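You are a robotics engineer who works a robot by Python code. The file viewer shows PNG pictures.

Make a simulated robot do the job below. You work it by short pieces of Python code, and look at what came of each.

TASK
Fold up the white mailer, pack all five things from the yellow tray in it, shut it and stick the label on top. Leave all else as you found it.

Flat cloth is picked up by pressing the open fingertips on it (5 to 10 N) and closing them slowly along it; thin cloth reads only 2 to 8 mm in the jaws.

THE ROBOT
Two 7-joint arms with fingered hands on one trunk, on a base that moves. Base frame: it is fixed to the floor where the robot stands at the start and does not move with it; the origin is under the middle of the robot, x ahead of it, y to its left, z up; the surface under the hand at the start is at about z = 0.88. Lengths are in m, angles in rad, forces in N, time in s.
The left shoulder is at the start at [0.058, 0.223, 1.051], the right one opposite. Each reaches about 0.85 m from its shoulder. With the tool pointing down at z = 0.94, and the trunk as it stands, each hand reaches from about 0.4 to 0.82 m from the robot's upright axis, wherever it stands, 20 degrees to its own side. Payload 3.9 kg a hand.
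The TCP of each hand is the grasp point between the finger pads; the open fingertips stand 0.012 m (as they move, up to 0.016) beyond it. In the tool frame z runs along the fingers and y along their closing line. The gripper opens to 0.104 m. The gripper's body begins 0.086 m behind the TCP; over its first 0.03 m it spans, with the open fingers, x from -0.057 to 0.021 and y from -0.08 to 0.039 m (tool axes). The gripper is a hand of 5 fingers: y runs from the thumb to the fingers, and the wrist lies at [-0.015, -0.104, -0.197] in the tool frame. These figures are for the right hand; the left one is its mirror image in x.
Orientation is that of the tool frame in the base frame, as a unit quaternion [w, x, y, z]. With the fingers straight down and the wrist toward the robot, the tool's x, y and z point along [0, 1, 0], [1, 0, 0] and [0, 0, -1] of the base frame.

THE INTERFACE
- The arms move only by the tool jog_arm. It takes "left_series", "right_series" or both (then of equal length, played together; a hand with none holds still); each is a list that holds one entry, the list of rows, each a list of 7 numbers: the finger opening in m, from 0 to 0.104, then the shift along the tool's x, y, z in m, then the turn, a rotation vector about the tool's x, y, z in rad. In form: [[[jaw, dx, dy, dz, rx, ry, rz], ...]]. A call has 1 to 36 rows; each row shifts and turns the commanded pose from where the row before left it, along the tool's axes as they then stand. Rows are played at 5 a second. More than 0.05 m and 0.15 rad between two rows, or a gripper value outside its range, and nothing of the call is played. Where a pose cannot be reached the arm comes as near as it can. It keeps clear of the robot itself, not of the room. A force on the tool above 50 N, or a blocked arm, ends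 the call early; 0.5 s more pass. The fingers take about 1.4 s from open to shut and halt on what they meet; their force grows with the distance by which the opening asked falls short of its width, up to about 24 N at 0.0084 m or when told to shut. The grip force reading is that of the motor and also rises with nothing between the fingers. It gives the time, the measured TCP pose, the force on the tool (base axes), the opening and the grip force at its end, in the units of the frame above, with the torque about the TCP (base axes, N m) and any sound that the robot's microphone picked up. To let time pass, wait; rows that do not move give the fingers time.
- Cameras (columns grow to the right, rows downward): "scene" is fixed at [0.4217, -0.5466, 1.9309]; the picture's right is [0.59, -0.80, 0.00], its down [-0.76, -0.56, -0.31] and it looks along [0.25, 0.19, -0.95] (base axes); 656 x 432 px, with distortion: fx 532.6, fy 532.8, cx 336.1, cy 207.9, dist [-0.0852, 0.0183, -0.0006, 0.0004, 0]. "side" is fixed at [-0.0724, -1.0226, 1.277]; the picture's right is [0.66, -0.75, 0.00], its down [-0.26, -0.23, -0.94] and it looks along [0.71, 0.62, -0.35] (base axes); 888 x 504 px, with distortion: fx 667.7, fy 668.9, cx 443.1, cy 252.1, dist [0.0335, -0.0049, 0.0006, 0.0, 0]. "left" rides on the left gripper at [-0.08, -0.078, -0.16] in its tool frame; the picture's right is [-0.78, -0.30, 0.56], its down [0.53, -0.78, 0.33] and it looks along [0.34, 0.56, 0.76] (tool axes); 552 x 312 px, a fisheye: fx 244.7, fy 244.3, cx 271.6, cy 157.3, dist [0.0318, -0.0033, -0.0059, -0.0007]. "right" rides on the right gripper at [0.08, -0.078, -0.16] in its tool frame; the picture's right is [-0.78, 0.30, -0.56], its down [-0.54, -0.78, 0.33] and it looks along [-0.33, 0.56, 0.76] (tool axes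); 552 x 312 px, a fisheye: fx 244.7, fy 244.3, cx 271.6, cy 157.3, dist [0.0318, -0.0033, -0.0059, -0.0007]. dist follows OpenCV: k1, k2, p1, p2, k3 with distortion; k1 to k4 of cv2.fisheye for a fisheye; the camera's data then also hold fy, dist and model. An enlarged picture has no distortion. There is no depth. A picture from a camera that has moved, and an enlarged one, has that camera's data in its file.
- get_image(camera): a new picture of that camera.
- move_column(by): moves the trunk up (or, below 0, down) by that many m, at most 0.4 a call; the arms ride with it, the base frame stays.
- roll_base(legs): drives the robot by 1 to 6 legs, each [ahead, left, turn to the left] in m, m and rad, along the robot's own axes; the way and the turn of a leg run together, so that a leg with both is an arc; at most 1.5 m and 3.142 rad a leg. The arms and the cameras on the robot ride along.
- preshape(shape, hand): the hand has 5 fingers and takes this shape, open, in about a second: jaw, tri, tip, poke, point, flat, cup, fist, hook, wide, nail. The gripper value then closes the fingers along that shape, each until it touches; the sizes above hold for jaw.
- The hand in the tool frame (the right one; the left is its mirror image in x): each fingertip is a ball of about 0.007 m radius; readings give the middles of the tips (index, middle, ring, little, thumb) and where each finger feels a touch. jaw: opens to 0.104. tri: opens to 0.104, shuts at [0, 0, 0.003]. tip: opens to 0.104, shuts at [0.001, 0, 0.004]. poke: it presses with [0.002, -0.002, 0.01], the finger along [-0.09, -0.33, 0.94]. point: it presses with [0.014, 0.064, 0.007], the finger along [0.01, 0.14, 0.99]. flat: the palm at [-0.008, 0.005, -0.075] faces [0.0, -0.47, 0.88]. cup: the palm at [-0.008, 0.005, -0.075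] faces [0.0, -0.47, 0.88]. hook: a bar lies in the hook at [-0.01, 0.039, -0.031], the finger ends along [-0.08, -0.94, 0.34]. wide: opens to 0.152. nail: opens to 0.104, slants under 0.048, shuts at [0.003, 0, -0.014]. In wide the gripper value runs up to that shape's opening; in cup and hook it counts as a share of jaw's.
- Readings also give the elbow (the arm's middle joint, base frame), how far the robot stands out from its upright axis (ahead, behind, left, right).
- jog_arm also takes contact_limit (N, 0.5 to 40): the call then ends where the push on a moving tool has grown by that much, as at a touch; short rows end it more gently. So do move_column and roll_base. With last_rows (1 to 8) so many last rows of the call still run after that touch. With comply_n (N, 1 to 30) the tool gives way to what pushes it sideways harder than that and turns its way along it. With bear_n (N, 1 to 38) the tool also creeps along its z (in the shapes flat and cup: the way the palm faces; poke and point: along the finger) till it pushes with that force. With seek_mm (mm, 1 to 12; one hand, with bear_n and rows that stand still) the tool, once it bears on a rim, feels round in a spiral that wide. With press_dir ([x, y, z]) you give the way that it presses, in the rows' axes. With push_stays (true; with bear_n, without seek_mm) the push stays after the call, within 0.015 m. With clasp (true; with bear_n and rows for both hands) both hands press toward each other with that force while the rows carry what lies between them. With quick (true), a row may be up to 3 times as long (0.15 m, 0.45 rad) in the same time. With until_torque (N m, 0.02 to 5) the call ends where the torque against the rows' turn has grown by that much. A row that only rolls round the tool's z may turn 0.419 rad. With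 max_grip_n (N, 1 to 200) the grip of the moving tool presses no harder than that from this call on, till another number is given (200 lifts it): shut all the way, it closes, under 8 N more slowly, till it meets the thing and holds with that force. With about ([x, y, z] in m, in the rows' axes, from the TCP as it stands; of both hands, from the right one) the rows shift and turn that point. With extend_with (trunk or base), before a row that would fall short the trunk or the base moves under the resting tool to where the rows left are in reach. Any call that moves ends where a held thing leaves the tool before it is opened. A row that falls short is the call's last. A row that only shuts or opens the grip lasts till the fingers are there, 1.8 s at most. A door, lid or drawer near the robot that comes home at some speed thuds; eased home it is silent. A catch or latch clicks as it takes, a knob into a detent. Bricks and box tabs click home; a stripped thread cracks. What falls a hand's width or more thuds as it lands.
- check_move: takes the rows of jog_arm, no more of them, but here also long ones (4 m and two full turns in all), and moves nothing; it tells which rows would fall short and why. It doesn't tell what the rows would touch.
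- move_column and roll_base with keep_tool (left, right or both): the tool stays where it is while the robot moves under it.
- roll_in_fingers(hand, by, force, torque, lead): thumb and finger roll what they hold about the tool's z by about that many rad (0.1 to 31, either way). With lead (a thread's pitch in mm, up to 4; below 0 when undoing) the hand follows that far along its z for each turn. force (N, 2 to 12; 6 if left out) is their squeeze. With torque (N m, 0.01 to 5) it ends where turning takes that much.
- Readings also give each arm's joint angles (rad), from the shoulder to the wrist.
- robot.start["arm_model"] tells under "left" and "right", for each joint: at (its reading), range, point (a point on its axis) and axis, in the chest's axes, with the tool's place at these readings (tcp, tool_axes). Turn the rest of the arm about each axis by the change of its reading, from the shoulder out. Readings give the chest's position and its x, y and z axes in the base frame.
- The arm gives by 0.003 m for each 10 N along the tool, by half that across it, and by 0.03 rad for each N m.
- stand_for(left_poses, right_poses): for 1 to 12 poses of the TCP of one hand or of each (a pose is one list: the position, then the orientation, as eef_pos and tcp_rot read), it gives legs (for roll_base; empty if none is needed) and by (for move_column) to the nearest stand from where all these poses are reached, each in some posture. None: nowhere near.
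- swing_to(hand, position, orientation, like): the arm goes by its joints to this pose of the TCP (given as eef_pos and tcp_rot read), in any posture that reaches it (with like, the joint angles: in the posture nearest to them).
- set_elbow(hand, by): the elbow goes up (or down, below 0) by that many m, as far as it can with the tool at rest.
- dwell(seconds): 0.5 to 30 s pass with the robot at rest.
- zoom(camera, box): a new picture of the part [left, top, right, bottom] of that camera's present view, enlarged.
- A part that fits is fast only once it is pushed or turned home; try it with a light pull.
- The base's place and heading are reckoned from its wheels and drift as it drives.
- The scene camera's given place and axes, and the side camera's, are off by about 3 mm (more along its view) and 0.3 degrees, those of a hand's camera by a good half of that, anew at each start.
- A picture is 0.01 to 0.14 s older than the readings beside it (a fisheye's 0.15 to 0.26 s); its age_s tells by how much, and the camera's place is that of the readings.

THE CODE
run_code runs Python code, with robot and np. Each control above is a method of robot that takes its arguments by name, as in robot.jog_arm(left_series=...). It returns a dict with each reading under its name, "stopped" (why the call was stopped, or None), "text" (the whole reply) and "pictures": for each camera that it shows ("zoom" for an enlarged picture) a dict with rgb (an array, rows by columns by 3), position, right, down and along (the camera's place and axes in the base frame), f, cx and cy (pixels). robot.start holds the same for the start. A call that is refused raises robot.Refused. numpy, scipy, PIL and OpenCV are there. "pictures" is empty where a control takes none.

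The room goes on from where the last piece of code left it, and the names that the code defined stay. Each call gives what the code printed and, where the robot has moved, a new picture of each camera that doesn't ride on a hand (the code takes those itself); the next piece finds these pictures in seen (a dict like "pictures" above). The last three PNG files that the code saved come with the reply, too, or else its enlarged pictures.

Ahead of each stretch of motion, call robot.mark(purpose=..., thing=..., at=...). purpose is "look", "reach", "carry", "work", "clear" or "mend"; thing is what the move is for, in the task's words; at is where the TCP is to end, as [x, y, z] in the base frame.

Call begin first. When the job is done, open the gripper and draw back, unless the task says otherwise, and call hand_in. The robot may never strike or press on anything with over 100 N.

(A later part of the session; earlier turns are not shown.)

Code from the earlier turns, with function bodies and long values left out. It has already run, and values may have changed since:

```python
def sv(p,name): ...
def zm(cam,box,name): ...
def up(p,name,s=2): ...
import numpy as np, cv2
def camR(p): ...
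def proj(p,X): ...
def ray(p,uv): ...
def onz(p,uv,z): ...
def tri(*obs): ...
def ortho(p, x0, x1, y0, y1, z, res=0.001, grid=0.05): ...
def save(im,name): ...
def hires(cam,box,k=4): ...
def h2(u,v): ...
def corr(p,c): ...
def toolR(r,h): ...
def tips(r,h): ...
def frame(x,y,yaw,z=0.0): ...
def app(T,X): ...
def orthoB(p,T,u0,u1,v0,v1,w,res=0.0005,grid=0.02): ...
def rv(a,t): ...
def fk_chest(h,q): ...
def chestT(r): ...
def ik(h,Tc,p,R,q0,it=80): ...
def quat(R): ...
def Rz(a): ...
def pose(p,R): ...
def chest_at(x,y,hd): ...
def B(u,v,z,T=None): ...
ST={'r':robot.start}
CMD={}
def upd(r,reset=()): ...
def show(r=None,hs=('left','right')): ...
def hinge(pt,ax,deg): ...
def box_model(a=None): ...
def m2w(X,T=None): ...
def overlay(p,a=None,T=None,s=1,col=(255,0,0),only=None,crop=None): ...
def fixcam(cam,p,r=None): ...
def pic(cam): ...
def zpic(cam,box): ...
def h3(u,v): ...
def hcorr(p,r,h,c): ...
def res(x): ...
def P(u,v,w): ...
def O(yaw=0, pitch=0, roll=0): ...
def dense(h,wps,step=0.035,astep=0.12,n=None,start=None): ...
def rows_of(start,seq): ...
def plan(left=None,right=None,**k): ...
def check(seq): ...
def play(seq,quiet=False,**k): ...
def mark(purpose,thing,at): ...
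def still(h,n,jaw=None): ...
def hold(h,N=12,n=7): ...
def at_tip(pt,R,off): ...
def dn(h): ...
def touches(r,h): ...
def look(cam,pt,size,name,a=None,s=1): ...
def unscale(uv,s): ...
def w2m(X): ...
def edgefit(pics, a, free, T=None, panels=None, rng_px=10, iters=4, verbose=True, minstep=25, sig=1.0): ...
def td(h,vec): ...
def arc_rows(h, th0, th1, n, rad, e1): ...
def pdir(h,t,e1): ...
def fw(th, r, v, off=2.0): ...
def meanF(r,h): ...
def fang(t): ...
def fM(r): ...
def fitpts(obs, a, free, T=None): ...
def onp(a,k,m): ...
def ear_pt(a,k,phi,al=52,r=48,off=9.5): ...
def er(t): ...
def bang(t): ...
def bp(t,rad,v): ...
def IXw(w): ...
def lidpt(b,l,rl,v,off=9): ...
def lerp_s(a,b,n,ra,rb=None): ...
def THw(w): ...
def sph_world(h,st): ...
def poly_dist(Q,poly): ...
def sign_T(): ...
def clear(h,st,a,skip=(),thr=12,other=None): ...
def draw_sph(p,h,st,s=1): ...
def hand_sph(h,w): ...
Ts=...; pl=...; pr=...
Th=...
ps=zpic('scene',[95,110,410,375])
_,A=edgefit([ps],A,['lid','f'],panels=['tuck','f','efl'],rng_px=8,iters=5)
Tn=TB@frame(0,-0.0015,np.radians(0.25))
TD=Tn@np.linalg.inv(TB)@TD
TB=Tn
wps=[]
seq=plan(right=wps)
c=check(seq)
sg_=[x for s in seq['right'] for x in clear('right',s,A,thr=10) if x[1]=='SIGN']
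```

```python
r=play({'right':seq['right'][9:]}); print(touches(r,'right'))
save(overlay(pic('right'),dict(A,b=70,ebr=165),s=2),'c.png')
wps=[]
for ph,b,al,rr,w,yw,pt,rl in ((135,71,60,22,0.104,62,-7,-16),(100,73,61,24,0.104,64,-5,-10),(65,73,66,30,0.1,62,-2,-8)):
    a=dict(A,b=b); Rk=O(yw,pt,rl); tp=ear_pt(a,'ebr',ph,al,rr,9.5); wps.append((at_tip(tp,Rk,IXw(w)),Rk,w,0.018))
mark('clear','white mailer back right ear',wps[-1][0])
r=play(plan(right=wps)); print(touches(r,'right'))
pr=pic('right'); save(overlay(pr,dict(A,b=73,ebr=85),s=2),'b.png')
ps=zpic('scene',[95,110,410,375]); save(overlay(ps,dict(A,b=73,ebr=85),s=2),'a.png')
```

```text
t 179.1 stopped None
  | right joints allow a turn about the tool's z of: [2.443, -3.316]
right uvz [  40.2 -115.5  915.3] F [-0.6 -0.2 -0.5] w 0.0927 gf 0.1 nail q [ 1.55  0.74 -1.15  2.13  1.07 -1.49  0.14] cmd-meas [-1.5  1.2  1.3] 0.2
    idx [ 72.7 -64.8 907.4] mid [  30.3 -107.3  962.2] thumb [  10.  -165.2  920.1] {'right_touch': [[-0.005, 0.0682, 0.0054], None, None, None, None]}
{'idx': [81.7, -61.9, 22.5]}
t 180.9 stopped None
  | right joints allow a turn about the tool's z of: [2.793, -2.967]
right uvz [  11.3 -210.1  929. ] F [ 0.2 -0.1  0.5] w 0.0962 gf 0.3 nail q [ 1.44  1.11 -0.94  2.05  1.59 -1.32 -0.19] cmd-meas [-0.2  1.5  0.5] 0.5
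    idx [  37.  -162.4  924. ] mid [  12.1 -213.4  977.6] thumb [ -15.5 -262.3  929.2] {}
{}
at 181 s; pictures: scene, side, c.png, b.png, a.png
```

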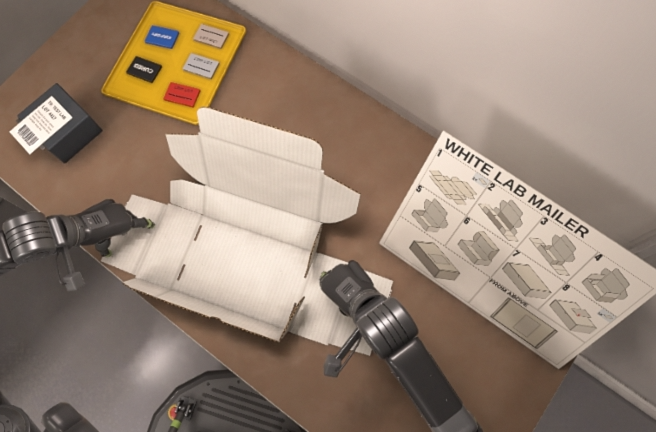

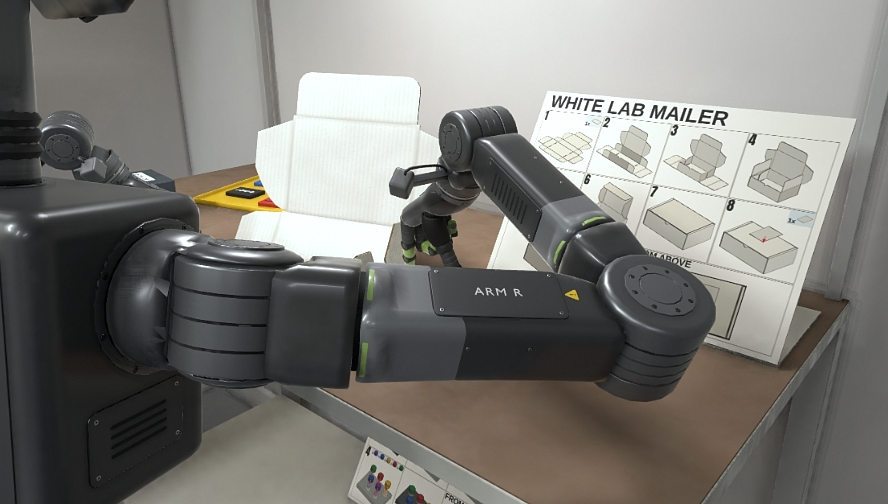

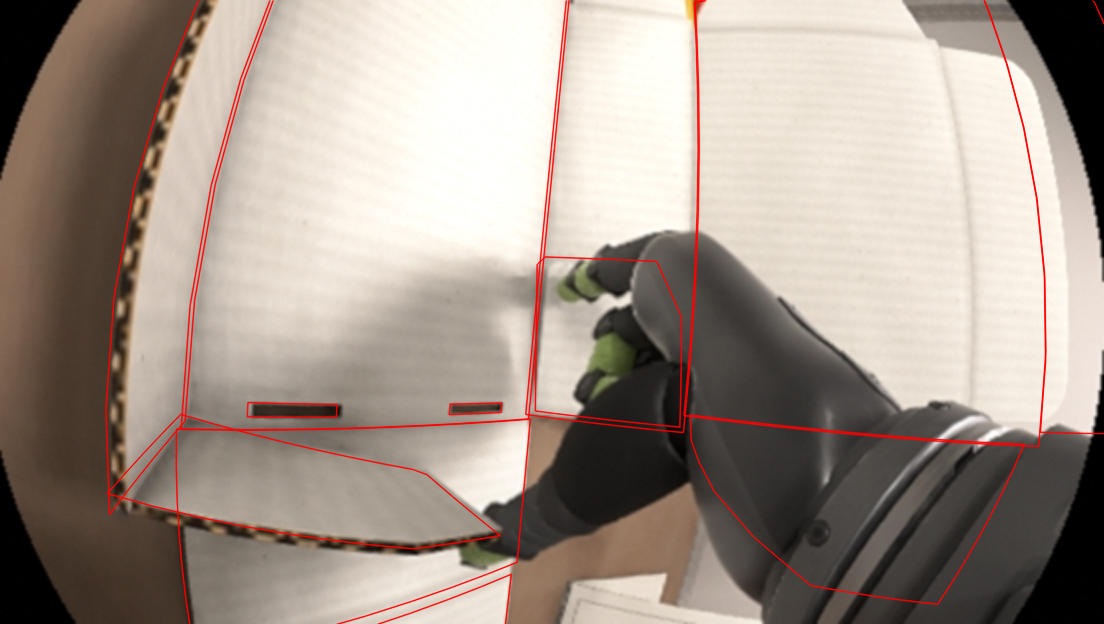

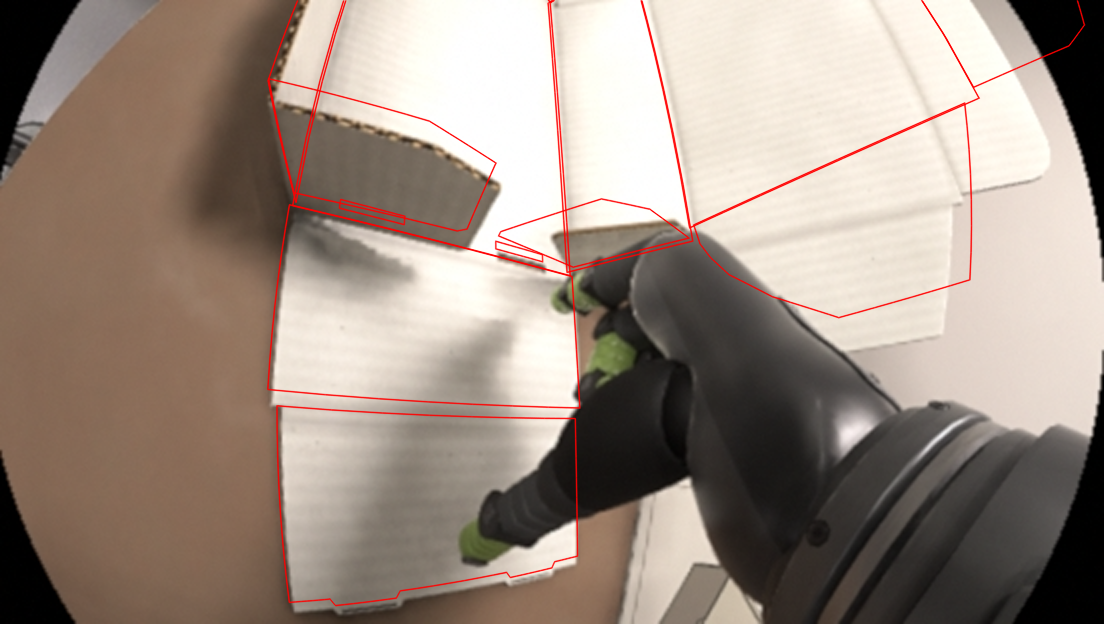

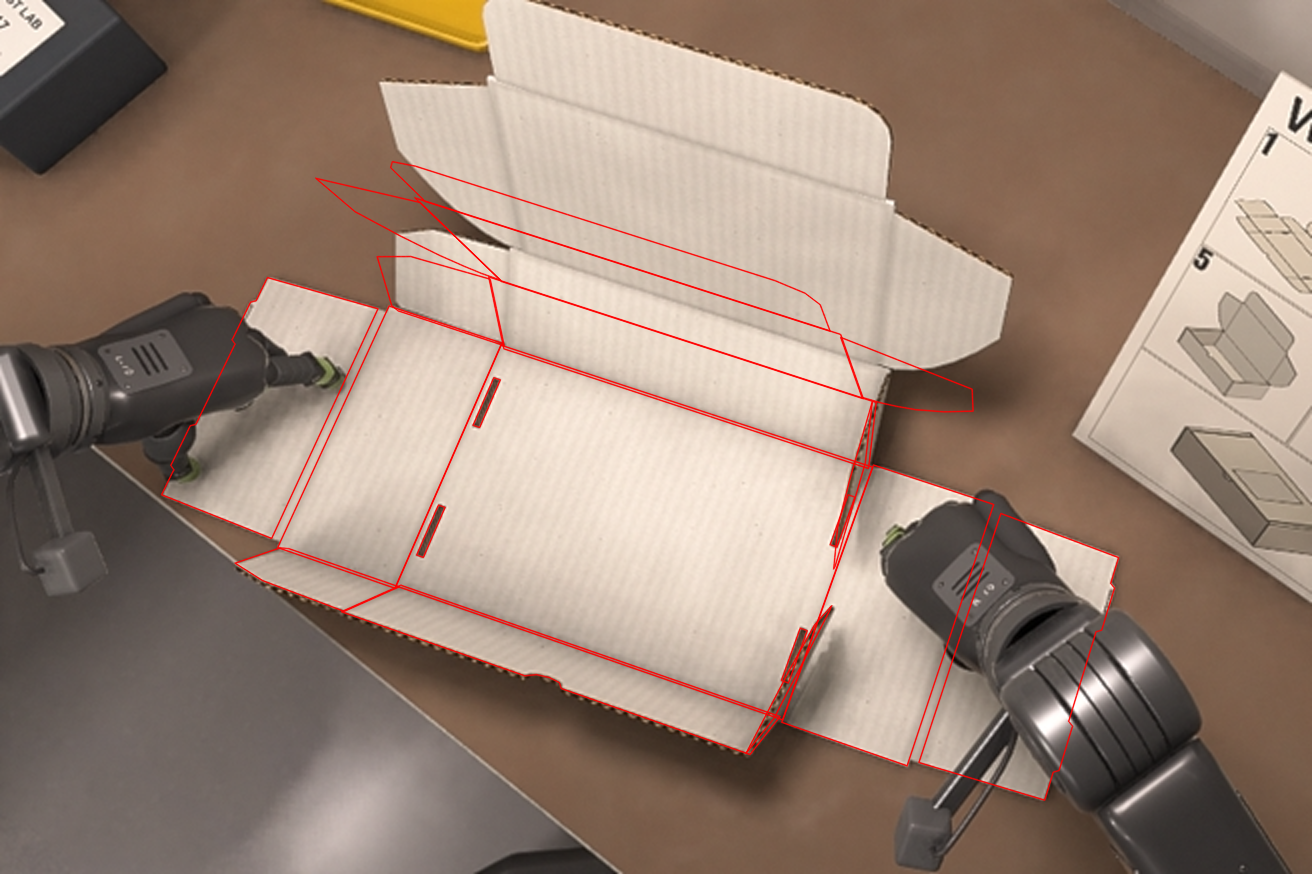

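```python
import inspect
print(A, TB, TD)
ps=zpic('scene',[95,110,410,375])
pl=pic('left'); pr=pic('right'); pside=pic('side')
from PIL import Image
Image.fromarray(ps['rgb']).save('a.png')
Image.fromarray(np.vstack([pl['rgb'],pr['rgb']])).resize((1104,1248)).save('b.png')
Image.fromarray(pside['rgb']).save('c.png')
```

```text
{'f': np.float64(68.31935754662632), 'efr': 80.0, 'b': 73, 'lid': np.float64(21.65092323473192)} [[ 0.95477231 -0.29733792  0.          0.48336998]
 [ 0.29733792  0.95477231  0.         -0.27731721]
 [ 0.          0.          1.          0.        ]
 [ 0.          0.          0.          1.        ]] [[ 0.99994591  0.010401    0.          0.00262406]
 [-0.010401    0.99994591  0.         -0.00835125]
 [ 0.          0.          1.          0.        ]
 [ 0.          0.          0.          1.        ]]
at 181 s; pictures: a.png, b.png, c.png
```

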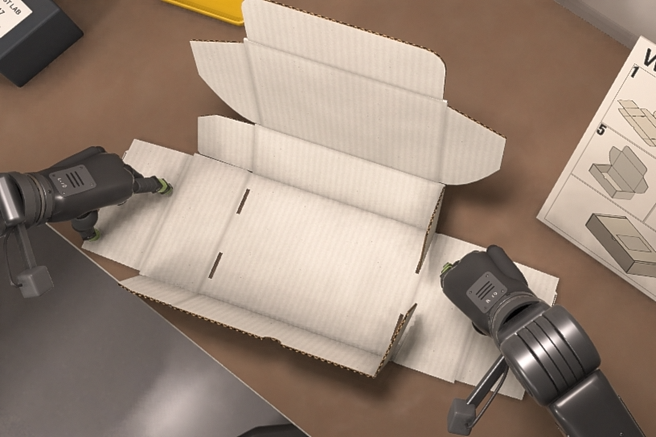

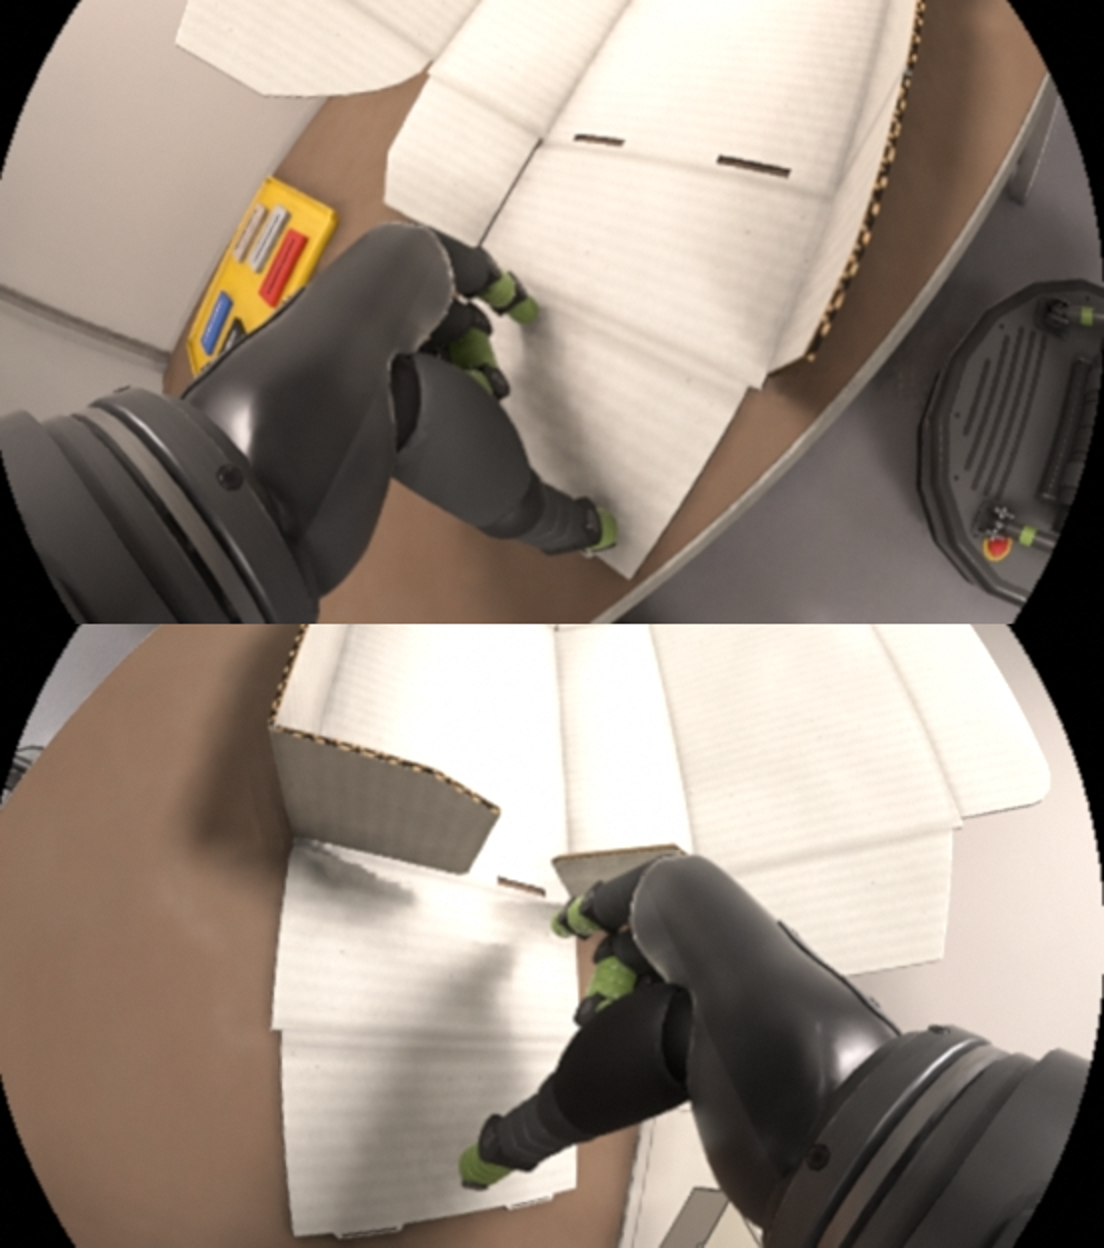

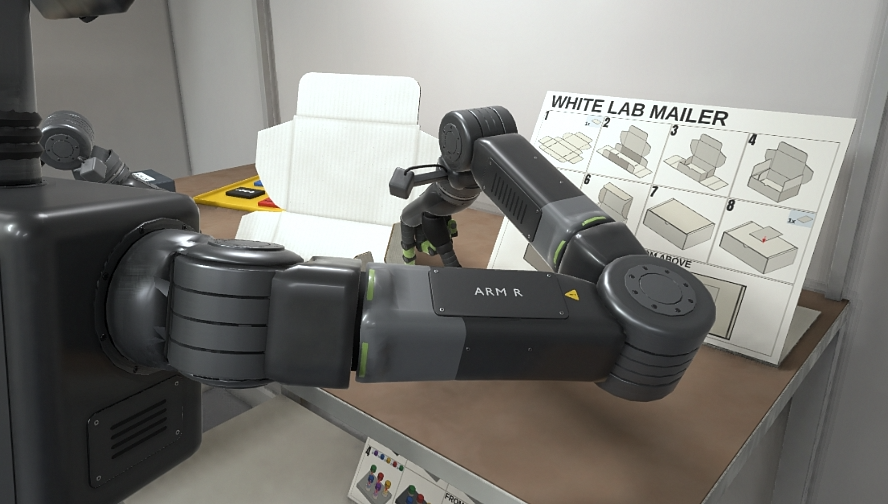

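```python
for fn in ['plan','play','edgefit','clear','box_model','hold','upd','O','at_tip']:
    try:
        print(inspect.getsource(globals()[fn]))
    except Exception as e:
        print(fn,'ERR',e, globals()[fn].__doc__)
bm=box_model(A)
print(type(bm))
try:
    for k,v in bm.items(): print(k, type(v), len(v))
except Exception as e: print(e)
print(CMD)
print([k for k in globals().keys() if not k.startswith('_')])
```

```text
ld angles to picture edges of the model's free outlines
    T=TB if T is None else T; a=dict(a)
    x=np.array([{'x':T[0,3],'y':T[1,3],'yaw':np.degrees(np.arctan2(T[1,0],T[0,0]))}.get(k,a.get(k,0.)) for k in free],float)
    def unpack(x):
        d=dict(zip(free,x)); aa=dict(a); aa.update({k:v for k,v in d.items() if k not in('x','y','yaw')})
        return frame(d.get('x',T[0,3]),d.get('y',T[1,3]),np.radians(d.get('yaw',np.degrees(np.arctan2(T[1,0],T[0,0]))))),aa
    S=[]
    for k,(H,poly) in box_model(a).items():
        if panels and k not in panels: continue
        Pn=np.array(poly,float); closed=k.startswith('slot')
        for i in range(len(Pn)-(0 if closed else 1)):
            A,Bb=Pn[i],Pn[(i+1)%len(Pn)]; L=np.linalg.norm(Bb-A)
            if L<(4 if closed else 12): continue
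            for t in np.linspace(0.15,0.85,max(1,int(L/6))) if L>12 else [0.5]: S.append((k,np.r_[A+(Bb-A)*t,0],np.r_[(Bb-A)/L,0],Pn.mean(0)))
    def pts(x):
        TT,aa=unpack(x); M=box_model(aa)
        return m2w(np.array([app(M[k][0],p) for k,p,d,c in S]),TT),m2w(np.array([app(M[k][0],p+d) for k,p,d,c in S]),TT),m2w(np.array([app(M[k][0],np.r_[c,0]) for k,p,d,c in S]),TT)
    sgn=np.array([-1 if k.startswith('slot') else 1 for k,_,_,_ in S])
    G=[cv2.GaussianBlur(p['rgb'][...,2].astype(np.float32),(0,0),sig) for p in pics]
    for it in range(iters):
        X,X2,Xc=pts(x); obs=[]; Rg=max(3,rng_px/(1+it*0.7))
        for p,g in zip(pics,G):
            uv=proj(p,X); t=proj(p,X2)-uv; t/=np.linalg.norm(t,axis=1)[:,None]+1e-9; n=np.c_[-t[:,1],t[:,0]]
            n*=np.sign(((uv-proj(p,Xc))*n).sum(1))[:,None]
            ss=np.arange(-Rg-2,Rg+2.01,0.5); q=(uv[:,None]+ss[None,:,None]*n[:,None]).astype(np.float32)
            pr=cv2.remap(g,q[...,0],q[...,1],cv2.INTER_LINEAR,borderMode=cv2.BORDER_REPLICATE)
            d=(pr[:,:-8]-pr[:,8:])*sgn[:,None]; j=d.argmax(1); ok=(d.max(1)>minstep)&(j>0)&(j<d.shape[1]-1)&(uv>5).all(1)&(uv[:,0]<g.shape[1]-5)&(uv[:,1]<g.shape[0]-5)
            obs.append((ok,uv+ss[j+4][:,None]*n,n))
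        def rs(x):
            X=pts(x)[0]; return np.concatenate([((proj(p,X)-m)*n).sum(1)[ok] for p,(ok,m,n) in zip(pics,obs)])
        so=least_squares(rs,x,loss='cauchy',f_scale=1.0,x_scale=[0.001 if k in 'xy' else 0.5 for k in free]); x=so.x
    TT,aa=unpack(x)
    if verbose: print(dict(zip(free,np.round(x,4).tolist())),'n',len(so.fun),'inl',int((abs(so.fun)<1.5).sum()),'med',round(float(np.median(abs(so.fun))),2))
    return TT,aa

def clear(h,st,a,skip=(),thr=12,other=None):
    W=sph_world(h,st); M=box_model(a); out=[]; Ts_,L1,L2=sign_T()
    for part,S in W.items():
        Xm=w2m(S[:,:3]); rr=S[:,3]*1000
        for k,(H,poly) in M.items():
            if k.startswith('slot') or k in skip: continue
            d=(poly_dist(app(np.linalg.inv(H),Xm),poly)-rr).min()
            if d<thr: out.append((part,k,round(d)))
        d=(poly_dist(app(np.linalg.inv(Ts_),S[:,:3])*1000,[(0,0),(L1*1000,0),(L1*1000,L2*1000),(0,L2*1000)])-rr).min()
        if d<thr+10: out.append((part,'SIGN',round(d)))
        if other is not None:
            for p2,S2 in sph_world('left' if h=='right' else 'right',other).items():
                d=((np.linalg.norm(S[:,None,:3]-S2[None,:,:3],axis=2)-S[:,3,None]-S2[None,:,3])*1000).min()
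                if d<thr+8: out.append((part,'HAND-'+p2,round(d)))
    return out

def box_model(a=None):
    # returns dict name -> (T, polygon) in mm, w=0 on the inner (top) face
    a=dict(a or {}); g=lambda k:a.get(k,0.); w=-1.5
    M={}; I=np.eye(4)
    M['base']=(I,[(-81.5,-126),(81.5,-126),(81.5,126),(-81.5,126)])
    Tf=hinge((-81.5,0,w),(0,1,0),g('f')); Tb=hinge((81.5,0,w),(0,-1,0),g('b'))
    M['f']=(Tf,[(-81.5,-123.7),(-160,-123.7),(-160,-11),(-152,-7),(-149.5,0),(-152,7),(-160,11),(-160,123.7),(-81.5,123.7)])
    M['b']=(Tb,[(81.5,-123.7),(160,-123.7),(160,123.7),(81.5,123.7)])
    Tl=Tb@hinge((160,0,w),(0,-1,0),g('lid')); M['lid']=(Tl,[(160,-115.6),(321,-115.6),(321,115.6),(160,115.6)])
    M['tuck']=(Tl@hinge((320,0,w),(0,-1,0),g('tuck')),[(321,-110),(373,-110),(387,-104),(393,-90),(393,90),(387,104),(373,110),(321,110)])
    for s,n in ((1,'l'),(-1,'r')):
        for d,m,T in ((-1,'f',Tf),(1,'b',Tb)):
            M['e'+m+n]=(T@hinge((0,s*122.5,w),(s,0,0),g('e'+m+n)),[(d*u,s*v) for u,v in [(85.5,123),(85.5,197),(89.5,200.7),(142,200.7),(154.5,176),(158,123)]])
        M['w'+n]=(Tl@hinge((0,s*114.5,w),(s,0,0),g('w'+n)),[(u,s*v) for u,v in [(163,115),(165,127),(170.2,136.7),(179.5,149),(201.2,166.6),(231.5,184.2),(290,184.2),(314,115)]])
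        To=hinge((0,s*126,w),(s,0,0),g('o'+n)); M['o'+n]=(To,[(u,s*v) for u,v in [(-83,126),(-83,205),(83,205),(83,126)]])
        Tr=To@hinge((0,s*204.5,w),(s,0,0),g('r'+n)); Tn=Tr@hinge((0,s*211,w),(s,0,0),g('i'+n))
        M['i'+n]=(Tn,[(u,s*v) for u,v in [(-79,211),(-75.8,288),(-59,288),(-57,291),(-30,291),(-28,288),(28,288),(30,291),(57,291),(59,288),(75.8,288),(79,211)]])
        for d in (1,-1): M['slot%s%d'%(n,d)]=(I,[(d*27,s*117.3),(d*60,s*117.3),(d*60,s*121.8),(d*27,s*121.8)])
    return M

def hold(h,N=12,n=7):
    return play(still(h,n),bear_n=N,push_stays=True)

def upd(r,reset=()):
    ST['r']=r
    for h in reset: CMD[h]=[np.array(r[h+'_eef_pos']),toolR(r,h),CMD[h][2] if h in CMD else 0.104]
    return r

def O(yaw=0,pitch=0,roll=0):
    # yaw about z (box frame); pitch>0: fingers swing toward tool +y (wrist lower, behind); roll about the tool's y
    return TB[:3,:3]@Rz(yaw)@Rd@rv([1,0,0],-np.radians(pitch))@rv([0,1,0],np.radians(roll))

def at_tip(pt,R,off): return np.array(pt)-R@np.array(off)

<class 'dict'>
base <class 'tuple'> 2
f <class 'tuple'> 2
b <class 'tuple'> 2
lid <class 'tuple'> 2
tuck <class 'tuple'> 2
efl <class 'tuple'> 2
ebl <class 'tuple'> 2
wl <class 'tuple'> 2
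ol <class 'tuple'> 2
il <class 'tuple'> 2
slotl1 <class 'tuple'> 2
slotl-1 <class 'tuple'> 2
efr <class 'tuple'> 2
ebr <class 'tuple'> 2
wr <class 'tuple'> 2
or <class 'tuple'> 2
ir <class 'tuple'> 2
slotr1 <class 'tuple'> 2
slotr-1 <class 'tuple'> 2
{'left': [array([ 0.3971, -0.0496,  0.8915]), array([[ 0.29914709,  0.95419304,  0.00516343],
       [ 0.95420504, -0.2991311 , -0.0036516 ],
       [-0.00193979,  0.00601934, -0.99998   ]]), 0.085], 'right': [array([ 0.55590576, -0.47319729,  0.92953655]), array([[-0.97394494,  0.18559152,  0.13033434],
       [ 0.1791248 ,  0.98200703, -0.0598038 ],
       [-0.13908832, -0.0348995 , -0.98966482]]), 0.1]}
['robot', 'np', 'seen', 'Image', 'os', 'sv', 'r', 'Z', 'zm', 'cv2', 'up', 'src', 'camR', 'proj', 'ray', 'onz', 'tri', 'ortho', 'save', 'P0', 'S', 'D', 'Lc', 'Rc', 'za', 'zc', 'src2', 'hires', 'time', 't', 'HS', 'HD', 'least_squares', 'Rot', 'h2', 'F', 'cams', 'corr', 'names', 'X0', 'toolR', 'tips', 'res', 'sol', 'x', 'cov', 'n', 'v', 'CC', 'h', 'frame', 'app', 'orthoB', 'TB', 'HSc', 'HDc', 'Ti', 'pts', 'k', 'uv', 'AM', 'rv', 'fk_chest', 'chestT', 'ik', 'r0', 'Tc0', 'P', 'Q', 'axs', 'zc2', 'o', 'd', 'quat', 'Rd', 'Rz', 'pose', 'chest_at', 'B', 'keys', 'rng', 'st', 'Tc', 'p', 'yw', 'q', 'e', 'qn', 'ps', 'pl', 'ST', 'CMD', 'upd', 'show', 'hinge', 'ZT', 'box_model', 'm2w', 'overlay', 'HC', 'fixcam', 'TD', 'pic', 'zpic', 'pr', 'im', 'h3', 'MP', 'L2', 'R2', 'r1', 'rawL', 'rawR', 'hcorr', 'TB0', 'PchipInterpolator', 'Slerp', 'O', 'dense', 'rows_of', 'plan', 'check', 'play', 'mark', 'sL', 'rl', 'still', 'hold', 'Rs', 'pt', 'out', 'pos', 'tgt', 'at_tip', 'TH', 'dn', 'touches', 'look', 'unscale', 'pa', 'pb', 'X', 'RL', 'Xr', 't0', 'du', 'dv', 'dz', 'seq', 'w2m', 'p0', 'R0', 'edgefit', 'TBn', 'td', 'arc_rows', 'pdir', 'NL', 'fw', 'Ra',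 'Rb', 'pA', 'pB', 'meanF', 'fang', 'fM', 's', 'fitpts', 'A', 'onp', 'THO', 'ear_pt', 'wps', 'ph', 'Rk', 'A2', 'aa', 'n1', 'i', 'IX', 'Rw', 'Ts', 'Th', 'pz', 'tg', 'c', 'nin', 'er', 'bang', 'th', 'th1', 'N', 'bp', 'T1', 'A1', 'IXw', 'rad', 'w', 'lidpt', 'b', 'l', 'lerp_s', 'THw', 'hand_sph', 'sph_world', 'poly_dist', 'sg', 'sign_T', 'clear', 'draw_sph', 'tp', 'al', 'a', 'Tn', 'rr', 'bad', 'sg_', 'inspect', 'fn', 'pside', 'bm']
at 181 s; pictures: none, as the robot has not moved
```

```python
ps=zpic('scene',[95,110,410,375])
a=dict(A); a.update(b=52,lid=21,ebr=88)
pside=pic('side')
for it in range(2):
    T1,a=edgefit([ps,pside],a,['b','lid'],panels=['wl','wr','tuck','ebl'],rng_px=25 if it==0 else 8,iters=5)
T1,a=edgefit([ps],a,['x','y','yaw'],panels=['il','ir','slotl1','slotl-1'],rng_px=6)
print(T1[:2,3],np.degrees(np.arctan2(T1[1,0],T1[0,0])))
save(overlay(ps,a,T1,2),'a.png'); save(overlay(pside,a,T1,1),'b.png')
print(a)
```

```text
{'b': 53.4083, 'lid': 20.8863} n 259 inl 251 med 0.42
{'b': 53.434, 'lid': 20.842} n 262 inl 254 med 0.5
{'x': 0.4835, 'y': -0.2772, 'yaw': 17.283} n 81 inl 78 med 0.3
[ 0.48345944 -0.27720872] 17.282962399158244
{'f': np.float64(68.31935754662632), 'efr': 80.0, 'b': np.float64(53.4339579284248), 'lid': np.float64(20.841996229534054), 'ebr': 88}
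at 181 s; pictures: a.png, b.png
```

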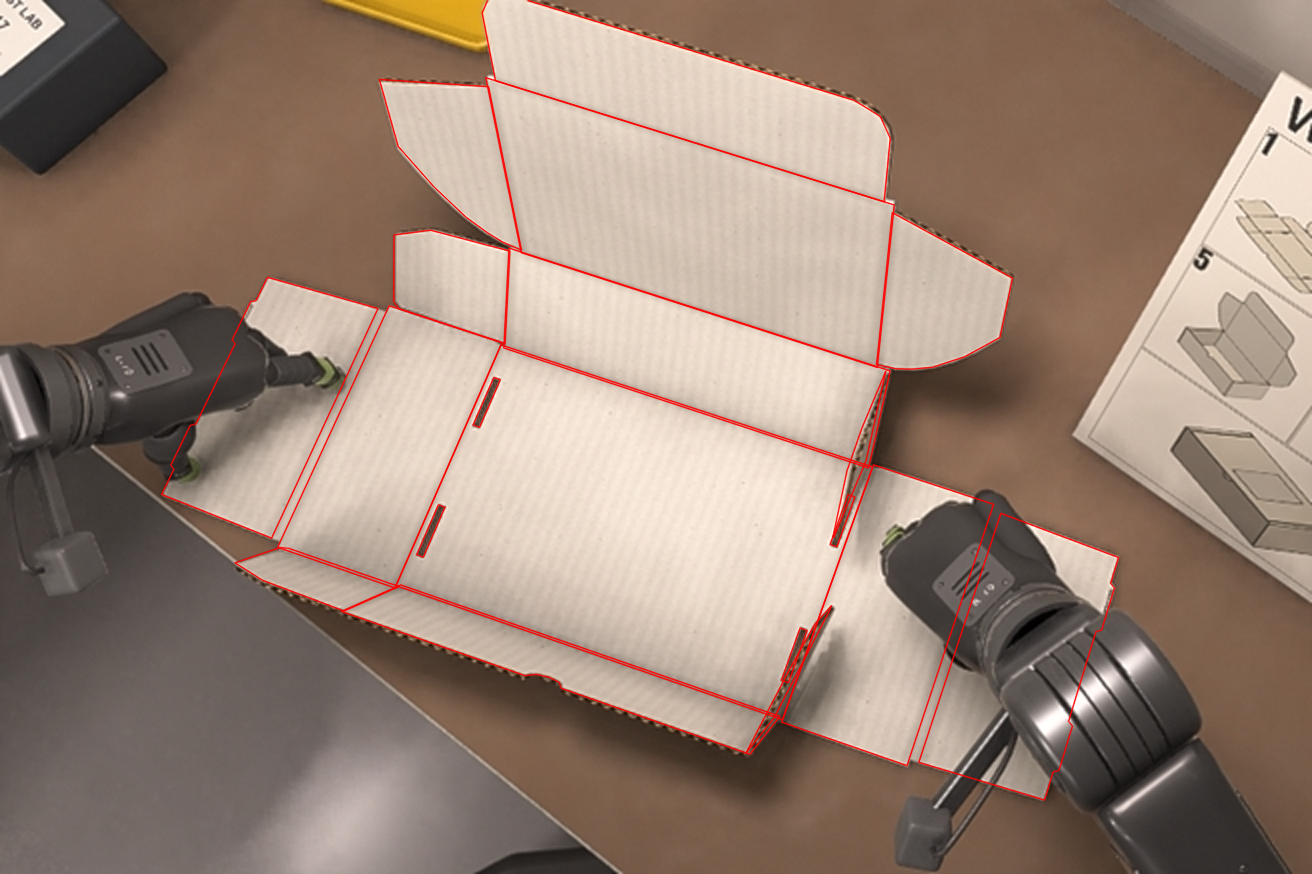

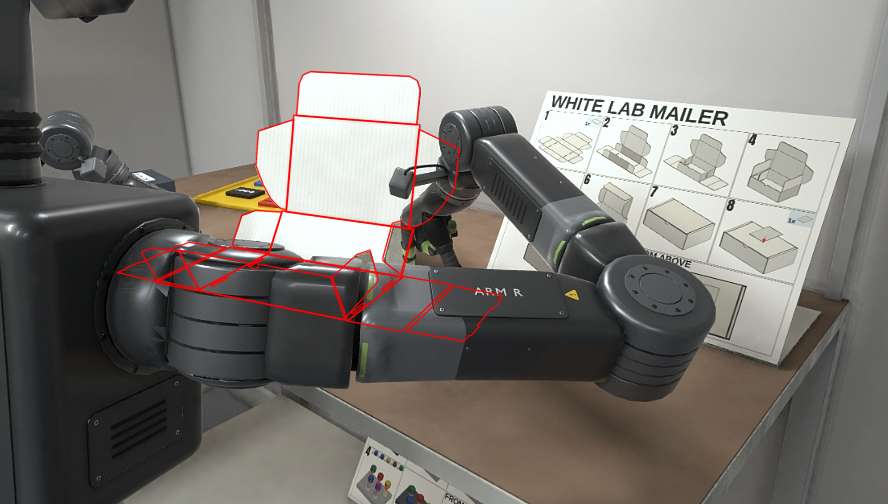

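```python
A=a; TB=T1; du,dv=TB[:3,0],TB[:3,1]
r=ST['r']; show(r)
def wingpt(b,l,s=40,v=-146,off=10):
    aa=dict(A); aa.update(b=b,lid=l); return onp(aa,'lid',(160+s,v,-1.5-off))
for b,l in [(53.4,21),(65,22),(80,24),(93,28)]: print(b,np.round(w2m(wingpt(b,l))))
def st_of(tip,yaw,pitch,roll,j,off=None):
    R=O(yaw,pitch,roll); return [at_tip(tip,R,IXw(j) if off is None else off),R,j]
J=0.09
W=[st_of(P(95,-195,80),66,15,3,J)+[0.03],st_of(P(152,-190,95),72,25,8,J)+[0.025],st_of(P(165,-150,95),75,25,8,J)+[0.02]]
seq=plan(right=W)
for s in seq['right']: print(np.round(w2m(s[0]+s[1]@IXw(s[2]))),clear('right',s,A,thr=14))
W2=[]
for b,l in [(56,21),(68,22),(80,24),(93,28)]:
    s=st_of(wingpt(b,l),75,25,8-(b-53)*0.2,J); W2.append(s+[0.012])
    aa=dict(A); aa.update(b=b,lid=l); print(b,clear('right',s,aa,thr=14))
c=check(plan(right=W+W2))
```

```text
t 180.9 stopped None
  | right joints allow a turn about the tool's z of: [2.793, -2.967]
left uvz [-15.6 241.5 892.1] F [ 0.8  0.4 23.9] w 0.0851 gf 1.2 nail q [ 1.28  1.22 -0.92  2.17  1.4  -1.21  0.27] cmd-meas [ 0.8  1.4 -0.6] 0.1
    idx [ 25.8 213.9 888.1] mid [-14.  251.4 940.1] thumb [-57.  274.8 890.4] {'left_touch': [[-0.001, 0.0538, 0.01], None, None, None, [-0.0008, -0.0592, 0.0093]]}
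right uvz [  11.2 -210.2  929. ] F [ 0.2 -0.1  0.5] w 0.0962 gf 0.3 nail q [ 1.44  1.11 -0.94  2.05  1.59 -1.32 -0.19] cmd-meas [-0.2  1.5  0.5] 0.5
    idx [  37.  -162.4  924. ] mid [  12.1 -213.4  977.6] thumb [ -15.5 -262.4  929.2] {}
53.4 [ 149. -146.   97.]
65 [ 127. -146.  109.]
80 [  95. -146.  117.]
93 [  65. -146.  116.]
[  54. -174.   57.] []
[  73. -185.   69.] []
[  92. -194.   79.] []
[ 115. -198.   86.] []
[ 141. -196.   92.] [('curl', 'SIGN', 20)]
[ 153. -188.   95.] [('wrist', 'SIGN', 19), ('palm', 'SIGN', 18), ('thumb', 'SIGN', 20), ('index', 'wr', 9), ('curl', 'SIGN', 9)]
[ 159. -171.   95.] [('wrist', 'SIGN', 14), ('palm', 'SIGN', 15), ('thumb', 'SIGN', 18), ('index', 'wr', 2), ('curl', 'SIGN', 11)]
[ 165. -150.   95.] [('wrist', 'SIGN', 9), ('palm', 'SIGN', 13), ('thumb', 'SIGN', 16), ('index', 'wr', -2), ('curl', 'SIGN', 19)]
56 [('index', 'wr', -9), ('curl', 'wr', 1)]
68 [('palm', 'wr', 10), ('index', 'wr', -9), ('curl', 'wr', 3)]
80 [('palm', 'wr', 11), ('index', 'wr', 1), ('curl', 'wr', 7)]
93 [('index', 'wr', 1), ('curl', 'wr', 12)]
17 rows; every row is in reach
right fingertips at the last pose, as now bent (base frame): [[0.59, -0.394, 0.998], [0.602, -0.468, 1.019], [0.618, -0.473, 1.025], [0.63, -0.477, 1.03], [0.594, -0.497, 0.951]]
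at 181 s; pictures: scene, side
```

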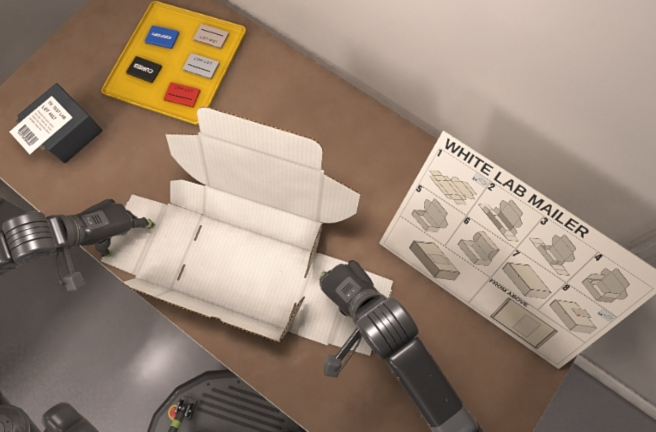

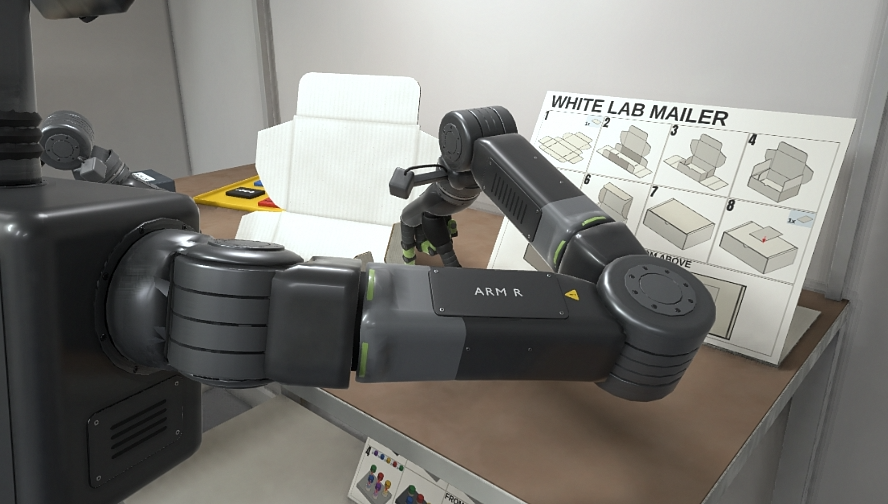

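```python
def minclr(h,s,aa,parts=None,keys=None):
    c=clear(h,s,aa,thr=60); d={}
    for p,k,v in c:
        if parts and p not in parts: continue
        d[k]=min(d.get(k,99),v)
    return d
J=0.09
for yaw,roll,pitch in [(10,30,0),(25,30,0),(35,30,10),(25,20,10),(40,20,10),(10,40,0),(30,40,10)]:
  for s_,v_ in [(60,-166),(85,-174)]:
    p1=wingpt(53.4,21,s_,v_,22); p0=p1-dv*0.03
    o=[]
    for p in (p0,p1):
        s=st_of(p,yaw,pitch,roll,J); d=minclr('right',s,A); o.append((d.get('SIGN',99),d.get('wr',99)))
    o2=[]
    for b,l in [(55,21),(75,25),(93,30)]:
        aa=dict(A); aa.update(b=b,lid=l); s=st_of(wingpt(b,l,s_,v_),yaw,pitch,roll,J)
        o2.append((minclr('right',s,aa,['index']).get('wr'),min(minclr('right',s,aa,['palm','thumb','curl','wrist','cam']).values(),default=99)))
    print(yaw,roll,pitch,s_,o,o2)
```

```text
10 30 0 60 [(43, 18), (53, 0)] [(-5, 9), (1, 2), (1, 3)]
10 30 0 85 [(48, 21), (56, 6)] [(-1, 14), (1, 10), (1, 11)]
25 30 0 60 [(29, 18), (40, 4)] [(-3, 7), (1, 6), (1, 11)]
25 30 0 85 [(34, 21), (43, 10)] [(1, 14), (1, 14), (1, 18)]
35 30 10 60 [(20, 18), (31, 5)] [(-2, 9), (1, 10), (1, 14)]
35 30 10 85 [(25, 21), (35, 11)] [(0, 17), (1, 18), (1, 21)]
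25 20 10 60 [(38, 16), (49, -7)] [(-10, 8), (0, 3), (1, 6)]
25 20 10 85 [(42, 21), (51, 0)] [(-7, 15), (1, 11), (1, 13)]
40 20 10 60 [(25, 17), (39, -2)] [(-6, 7), (1, 7), (1, 13)]
40 20 10 85 [(29, 21), (41, 4)] [(-4, 15), (1, 15), (1, 20)]
10 40 0 60 [(37, 18), (46, 6)] [(-2, 10), (1, 6), (1, 7)]
10 40 0 85 [(41, 21), (49, 11)] [(1, 17), (1, 14), (1, 14)]
30 40 10 60 [(15, 18), (22, 12)] [(1, 12), (1, 12), (1, 15)]
30 40 10 85 [(19, 21), (27, 13)] [(1, 20), (1, 20), (1, 22)]
at 181 s; pictures: none, as the robot has not moved
```

```python
J=0.09; yw,ro=22,30
W=[st_of(P(95,-192,85),45,5,12,J)+[0.035],st_of(P(150,-207,122),28,0,26,J)+[0.03],st_of(wingpt(53.4,21,85,-200,24),yw,0,ro,J)+[0.02],st_of(wingpt(53.4,21,85,-172,18),yw,0,ro,J)+[0.015]]
seq=plan(right=W)
for s in seq['right']: print(np.round(w2m(s[0]+s[1]@IXw(s[2]))),clear('right',s,A,thr=14))
W2=[st_of(wingpt(b,l,85,-172),yw,0,ro,J)+[0.014] for b,l in [(58,21),(70,24),(82,27),(93,32)]]
seq=plan(right=W+W2); c=check(seq)
if 'every row' in c['text']:
    mark('work','white mailer: back wall up again',W2[-1][0])
    r=play(seq); r=robot.dwell(seconds=0.5); show(r)
    ps=zpic('scene',[95,80,410,345]); pside=pic('side')
    a=dict(A); a.update(b=90,lid=33)
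    T1,a=edgefit([ps,pside],a,['b','lid'],panels=['wl','tuck','ebl'],rng_px=25,iters=6)
    save(overlay(ps,a,s=1),'a.png')
```

```text
[  51. -168.   53.] []
[  65. -176.   63.] []
[  79. -184.   73.] []
[  94. -191.   84.] []
[ 110. -198.   95.] []
[ 126. -202.  106.] []
[ 143. -206.  117.] []
[ 160. -206.  128.] []
[ 174. -200.  137.] []
[ 175. -187.  138.] []
[ 168. -172.  139.] [('index', 'wr', 5), ('curl', 'wr', 11)]
21 rows; every row is in reach
right fingertips at the last pose, as now bent (base frame): [[0.573, -0.428, 1.032], [0.548, -0.491, 1.071], [0.557, -0.507, 1.07], [0.565, -0.518, 1.071], [0.486, -0.501, 1.033]]
t 185.6 stopped None
  | right joints allow a turn about the tool's z of: [2.967, -2.094]
right uvz [  -8.6 -193.3 1035.1] F [ 1.1 -0.5  0.1] w 0.0931 gf 0.0 nail q [ 1.55  1.19 -0.84  2.    1.83 -1.3   0.67] cmd-meas [-1.4  0.6  0.5] 0.2
    idx [  40.2 -171.7 1032.2] mid [-3.000e-01 -2.239e+02  1.072e+03] thumb [ -58.1 -211.4 1032.3] {'right_touch': [[0.0005, 0.0476, 0.0076], None, None, None, None]}
t 186.1 stopped None
left uvz [-15.5 241.5 892.1] F [-0.5 -0.6 23.6] w 0.0851 gf 0.9 nail q [ 1.28  1.22 -0.92  2.17  1.4  -1.21  0.27] cmd-meas [ 0.7  1.5 -0.6] 0.1
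    idx [ 25.9 213.8 888.1] mid [-13.9 251.4 940.1] thumb [-56.9 274.8 890.4] {'left_touch': [[-0.0005, 0.0541, 0.0099], None, None, None, [-0.0006, -0.0611, 0.0089]]}
right uvz [  -8.4 -193.2 1035.2] F [0.8 0.5 0.4] w 0.0919 gf 0.2 nail q [ 1.55  1.18 -0.84  2.    1.83 -1.3   0.67] cmd-meas [-1.6  0.6  0.4] 0.2
    idx [  38.8 -171.5 1031.5] mid [-1.0000e-01 -2.2390e+02  1.0721e+03] thumb [ -58.  -211.3 1032.4] {'right_touch': [[0.0014, 0.0472, 0.0079], None, None, None, None]}
{'b': 90.3897, 'lid': 29.5643} n 159 inl 114 med 0.54
at 186 s; pictures: scene, side, a.png
```

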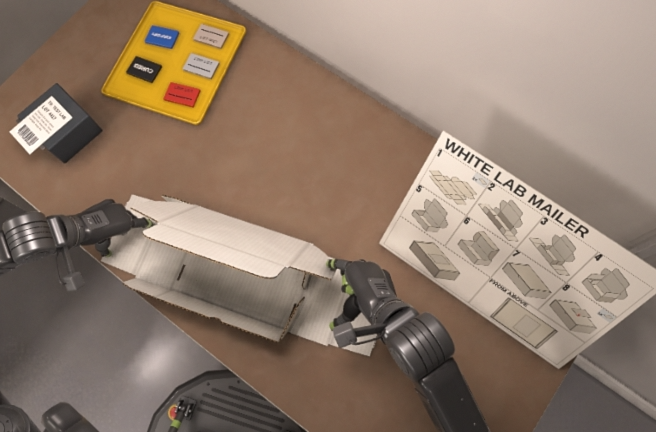

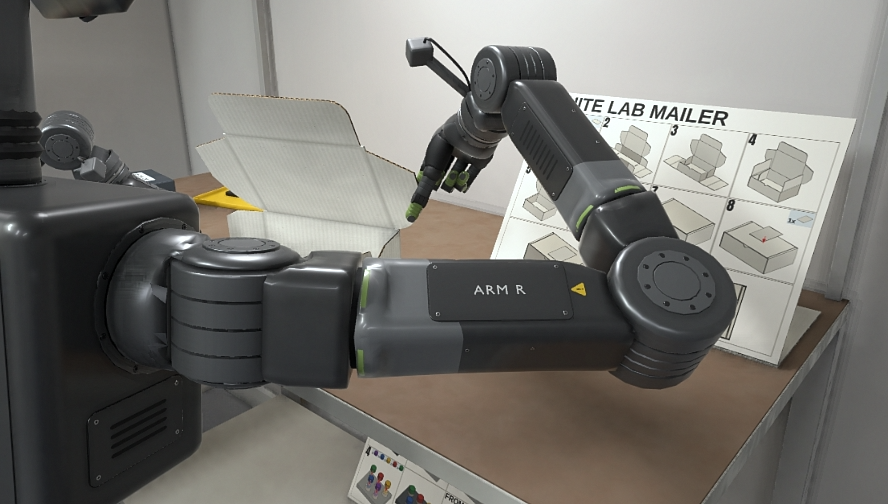

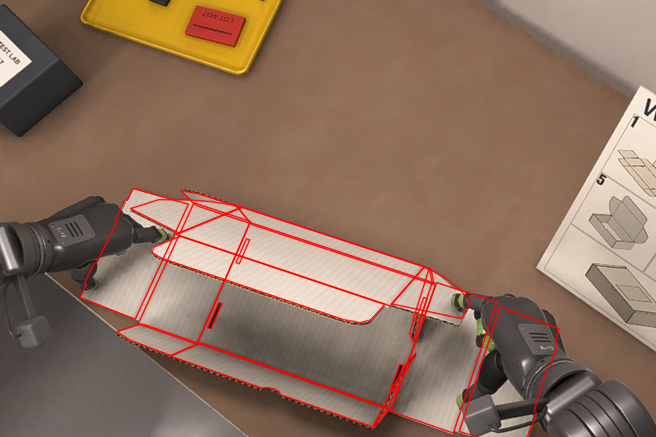

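```python
W3=[st_of(wingpt(b,l,85,v_),yw,0,ro,J)+[0.014] for b,l,v_ in [(82,26,-172),(70,22,-174),(66,21,-186)]]
seq=plan(right=W3); c=check(seq)
if 'every row' in c['text']:
    mark('clear','white mailer: back wall',W3[-1][0])
    r=play(seq)
    ps=zpic('scene',[95,80,410,345]); pside=pic('side')
    a=dict(A); a.update(b=70,lid=22)
    for g in (25,8): T1,a=edgefit([ps,pside],a,['b','lid'],panels=['wl','tuck','ebl'],rng_px=g,iters=6)
    save(overlay(ps,a,s=1),'a.png')
```

```text
7 rows; every row is in reach
right fingertips at the last pose, as now bent (base frame): [[0.661, -0.417, 1.033], [0.639, -0.477, 1.073], [0.648, -0.493, 1.072], [0.656, -0.504, 1.072], [0.581, -0.483, 1.034]]
t 188.1 stopped None
  | right joints allow a turn about the tool's z of: [2.443, -1.571]
right uvz [  81.7 -207.7 1035.9] F [-0.5  0.3  0.8] w 0.09 gf 0.1 nail q [ 1.6   0.99 -0.9   1.63  1.77 -1.36  0.47] cmd-meas [-0.7  1.1  2.1] 0.3
    idx [ 128.9 -185.9 1032.2] mid [  90.1 -238.3 1072.8] thumb [  32.2 -226.  1033.2] {}
{'b': 64.3118, 'lid': 21.03} n 199 inl 184 med 0.44
{'b': 64.359, 'lid': 20.9571} n 194 inl 184 med 0.49
at 188 s; pictures: scene, side, a.png
```

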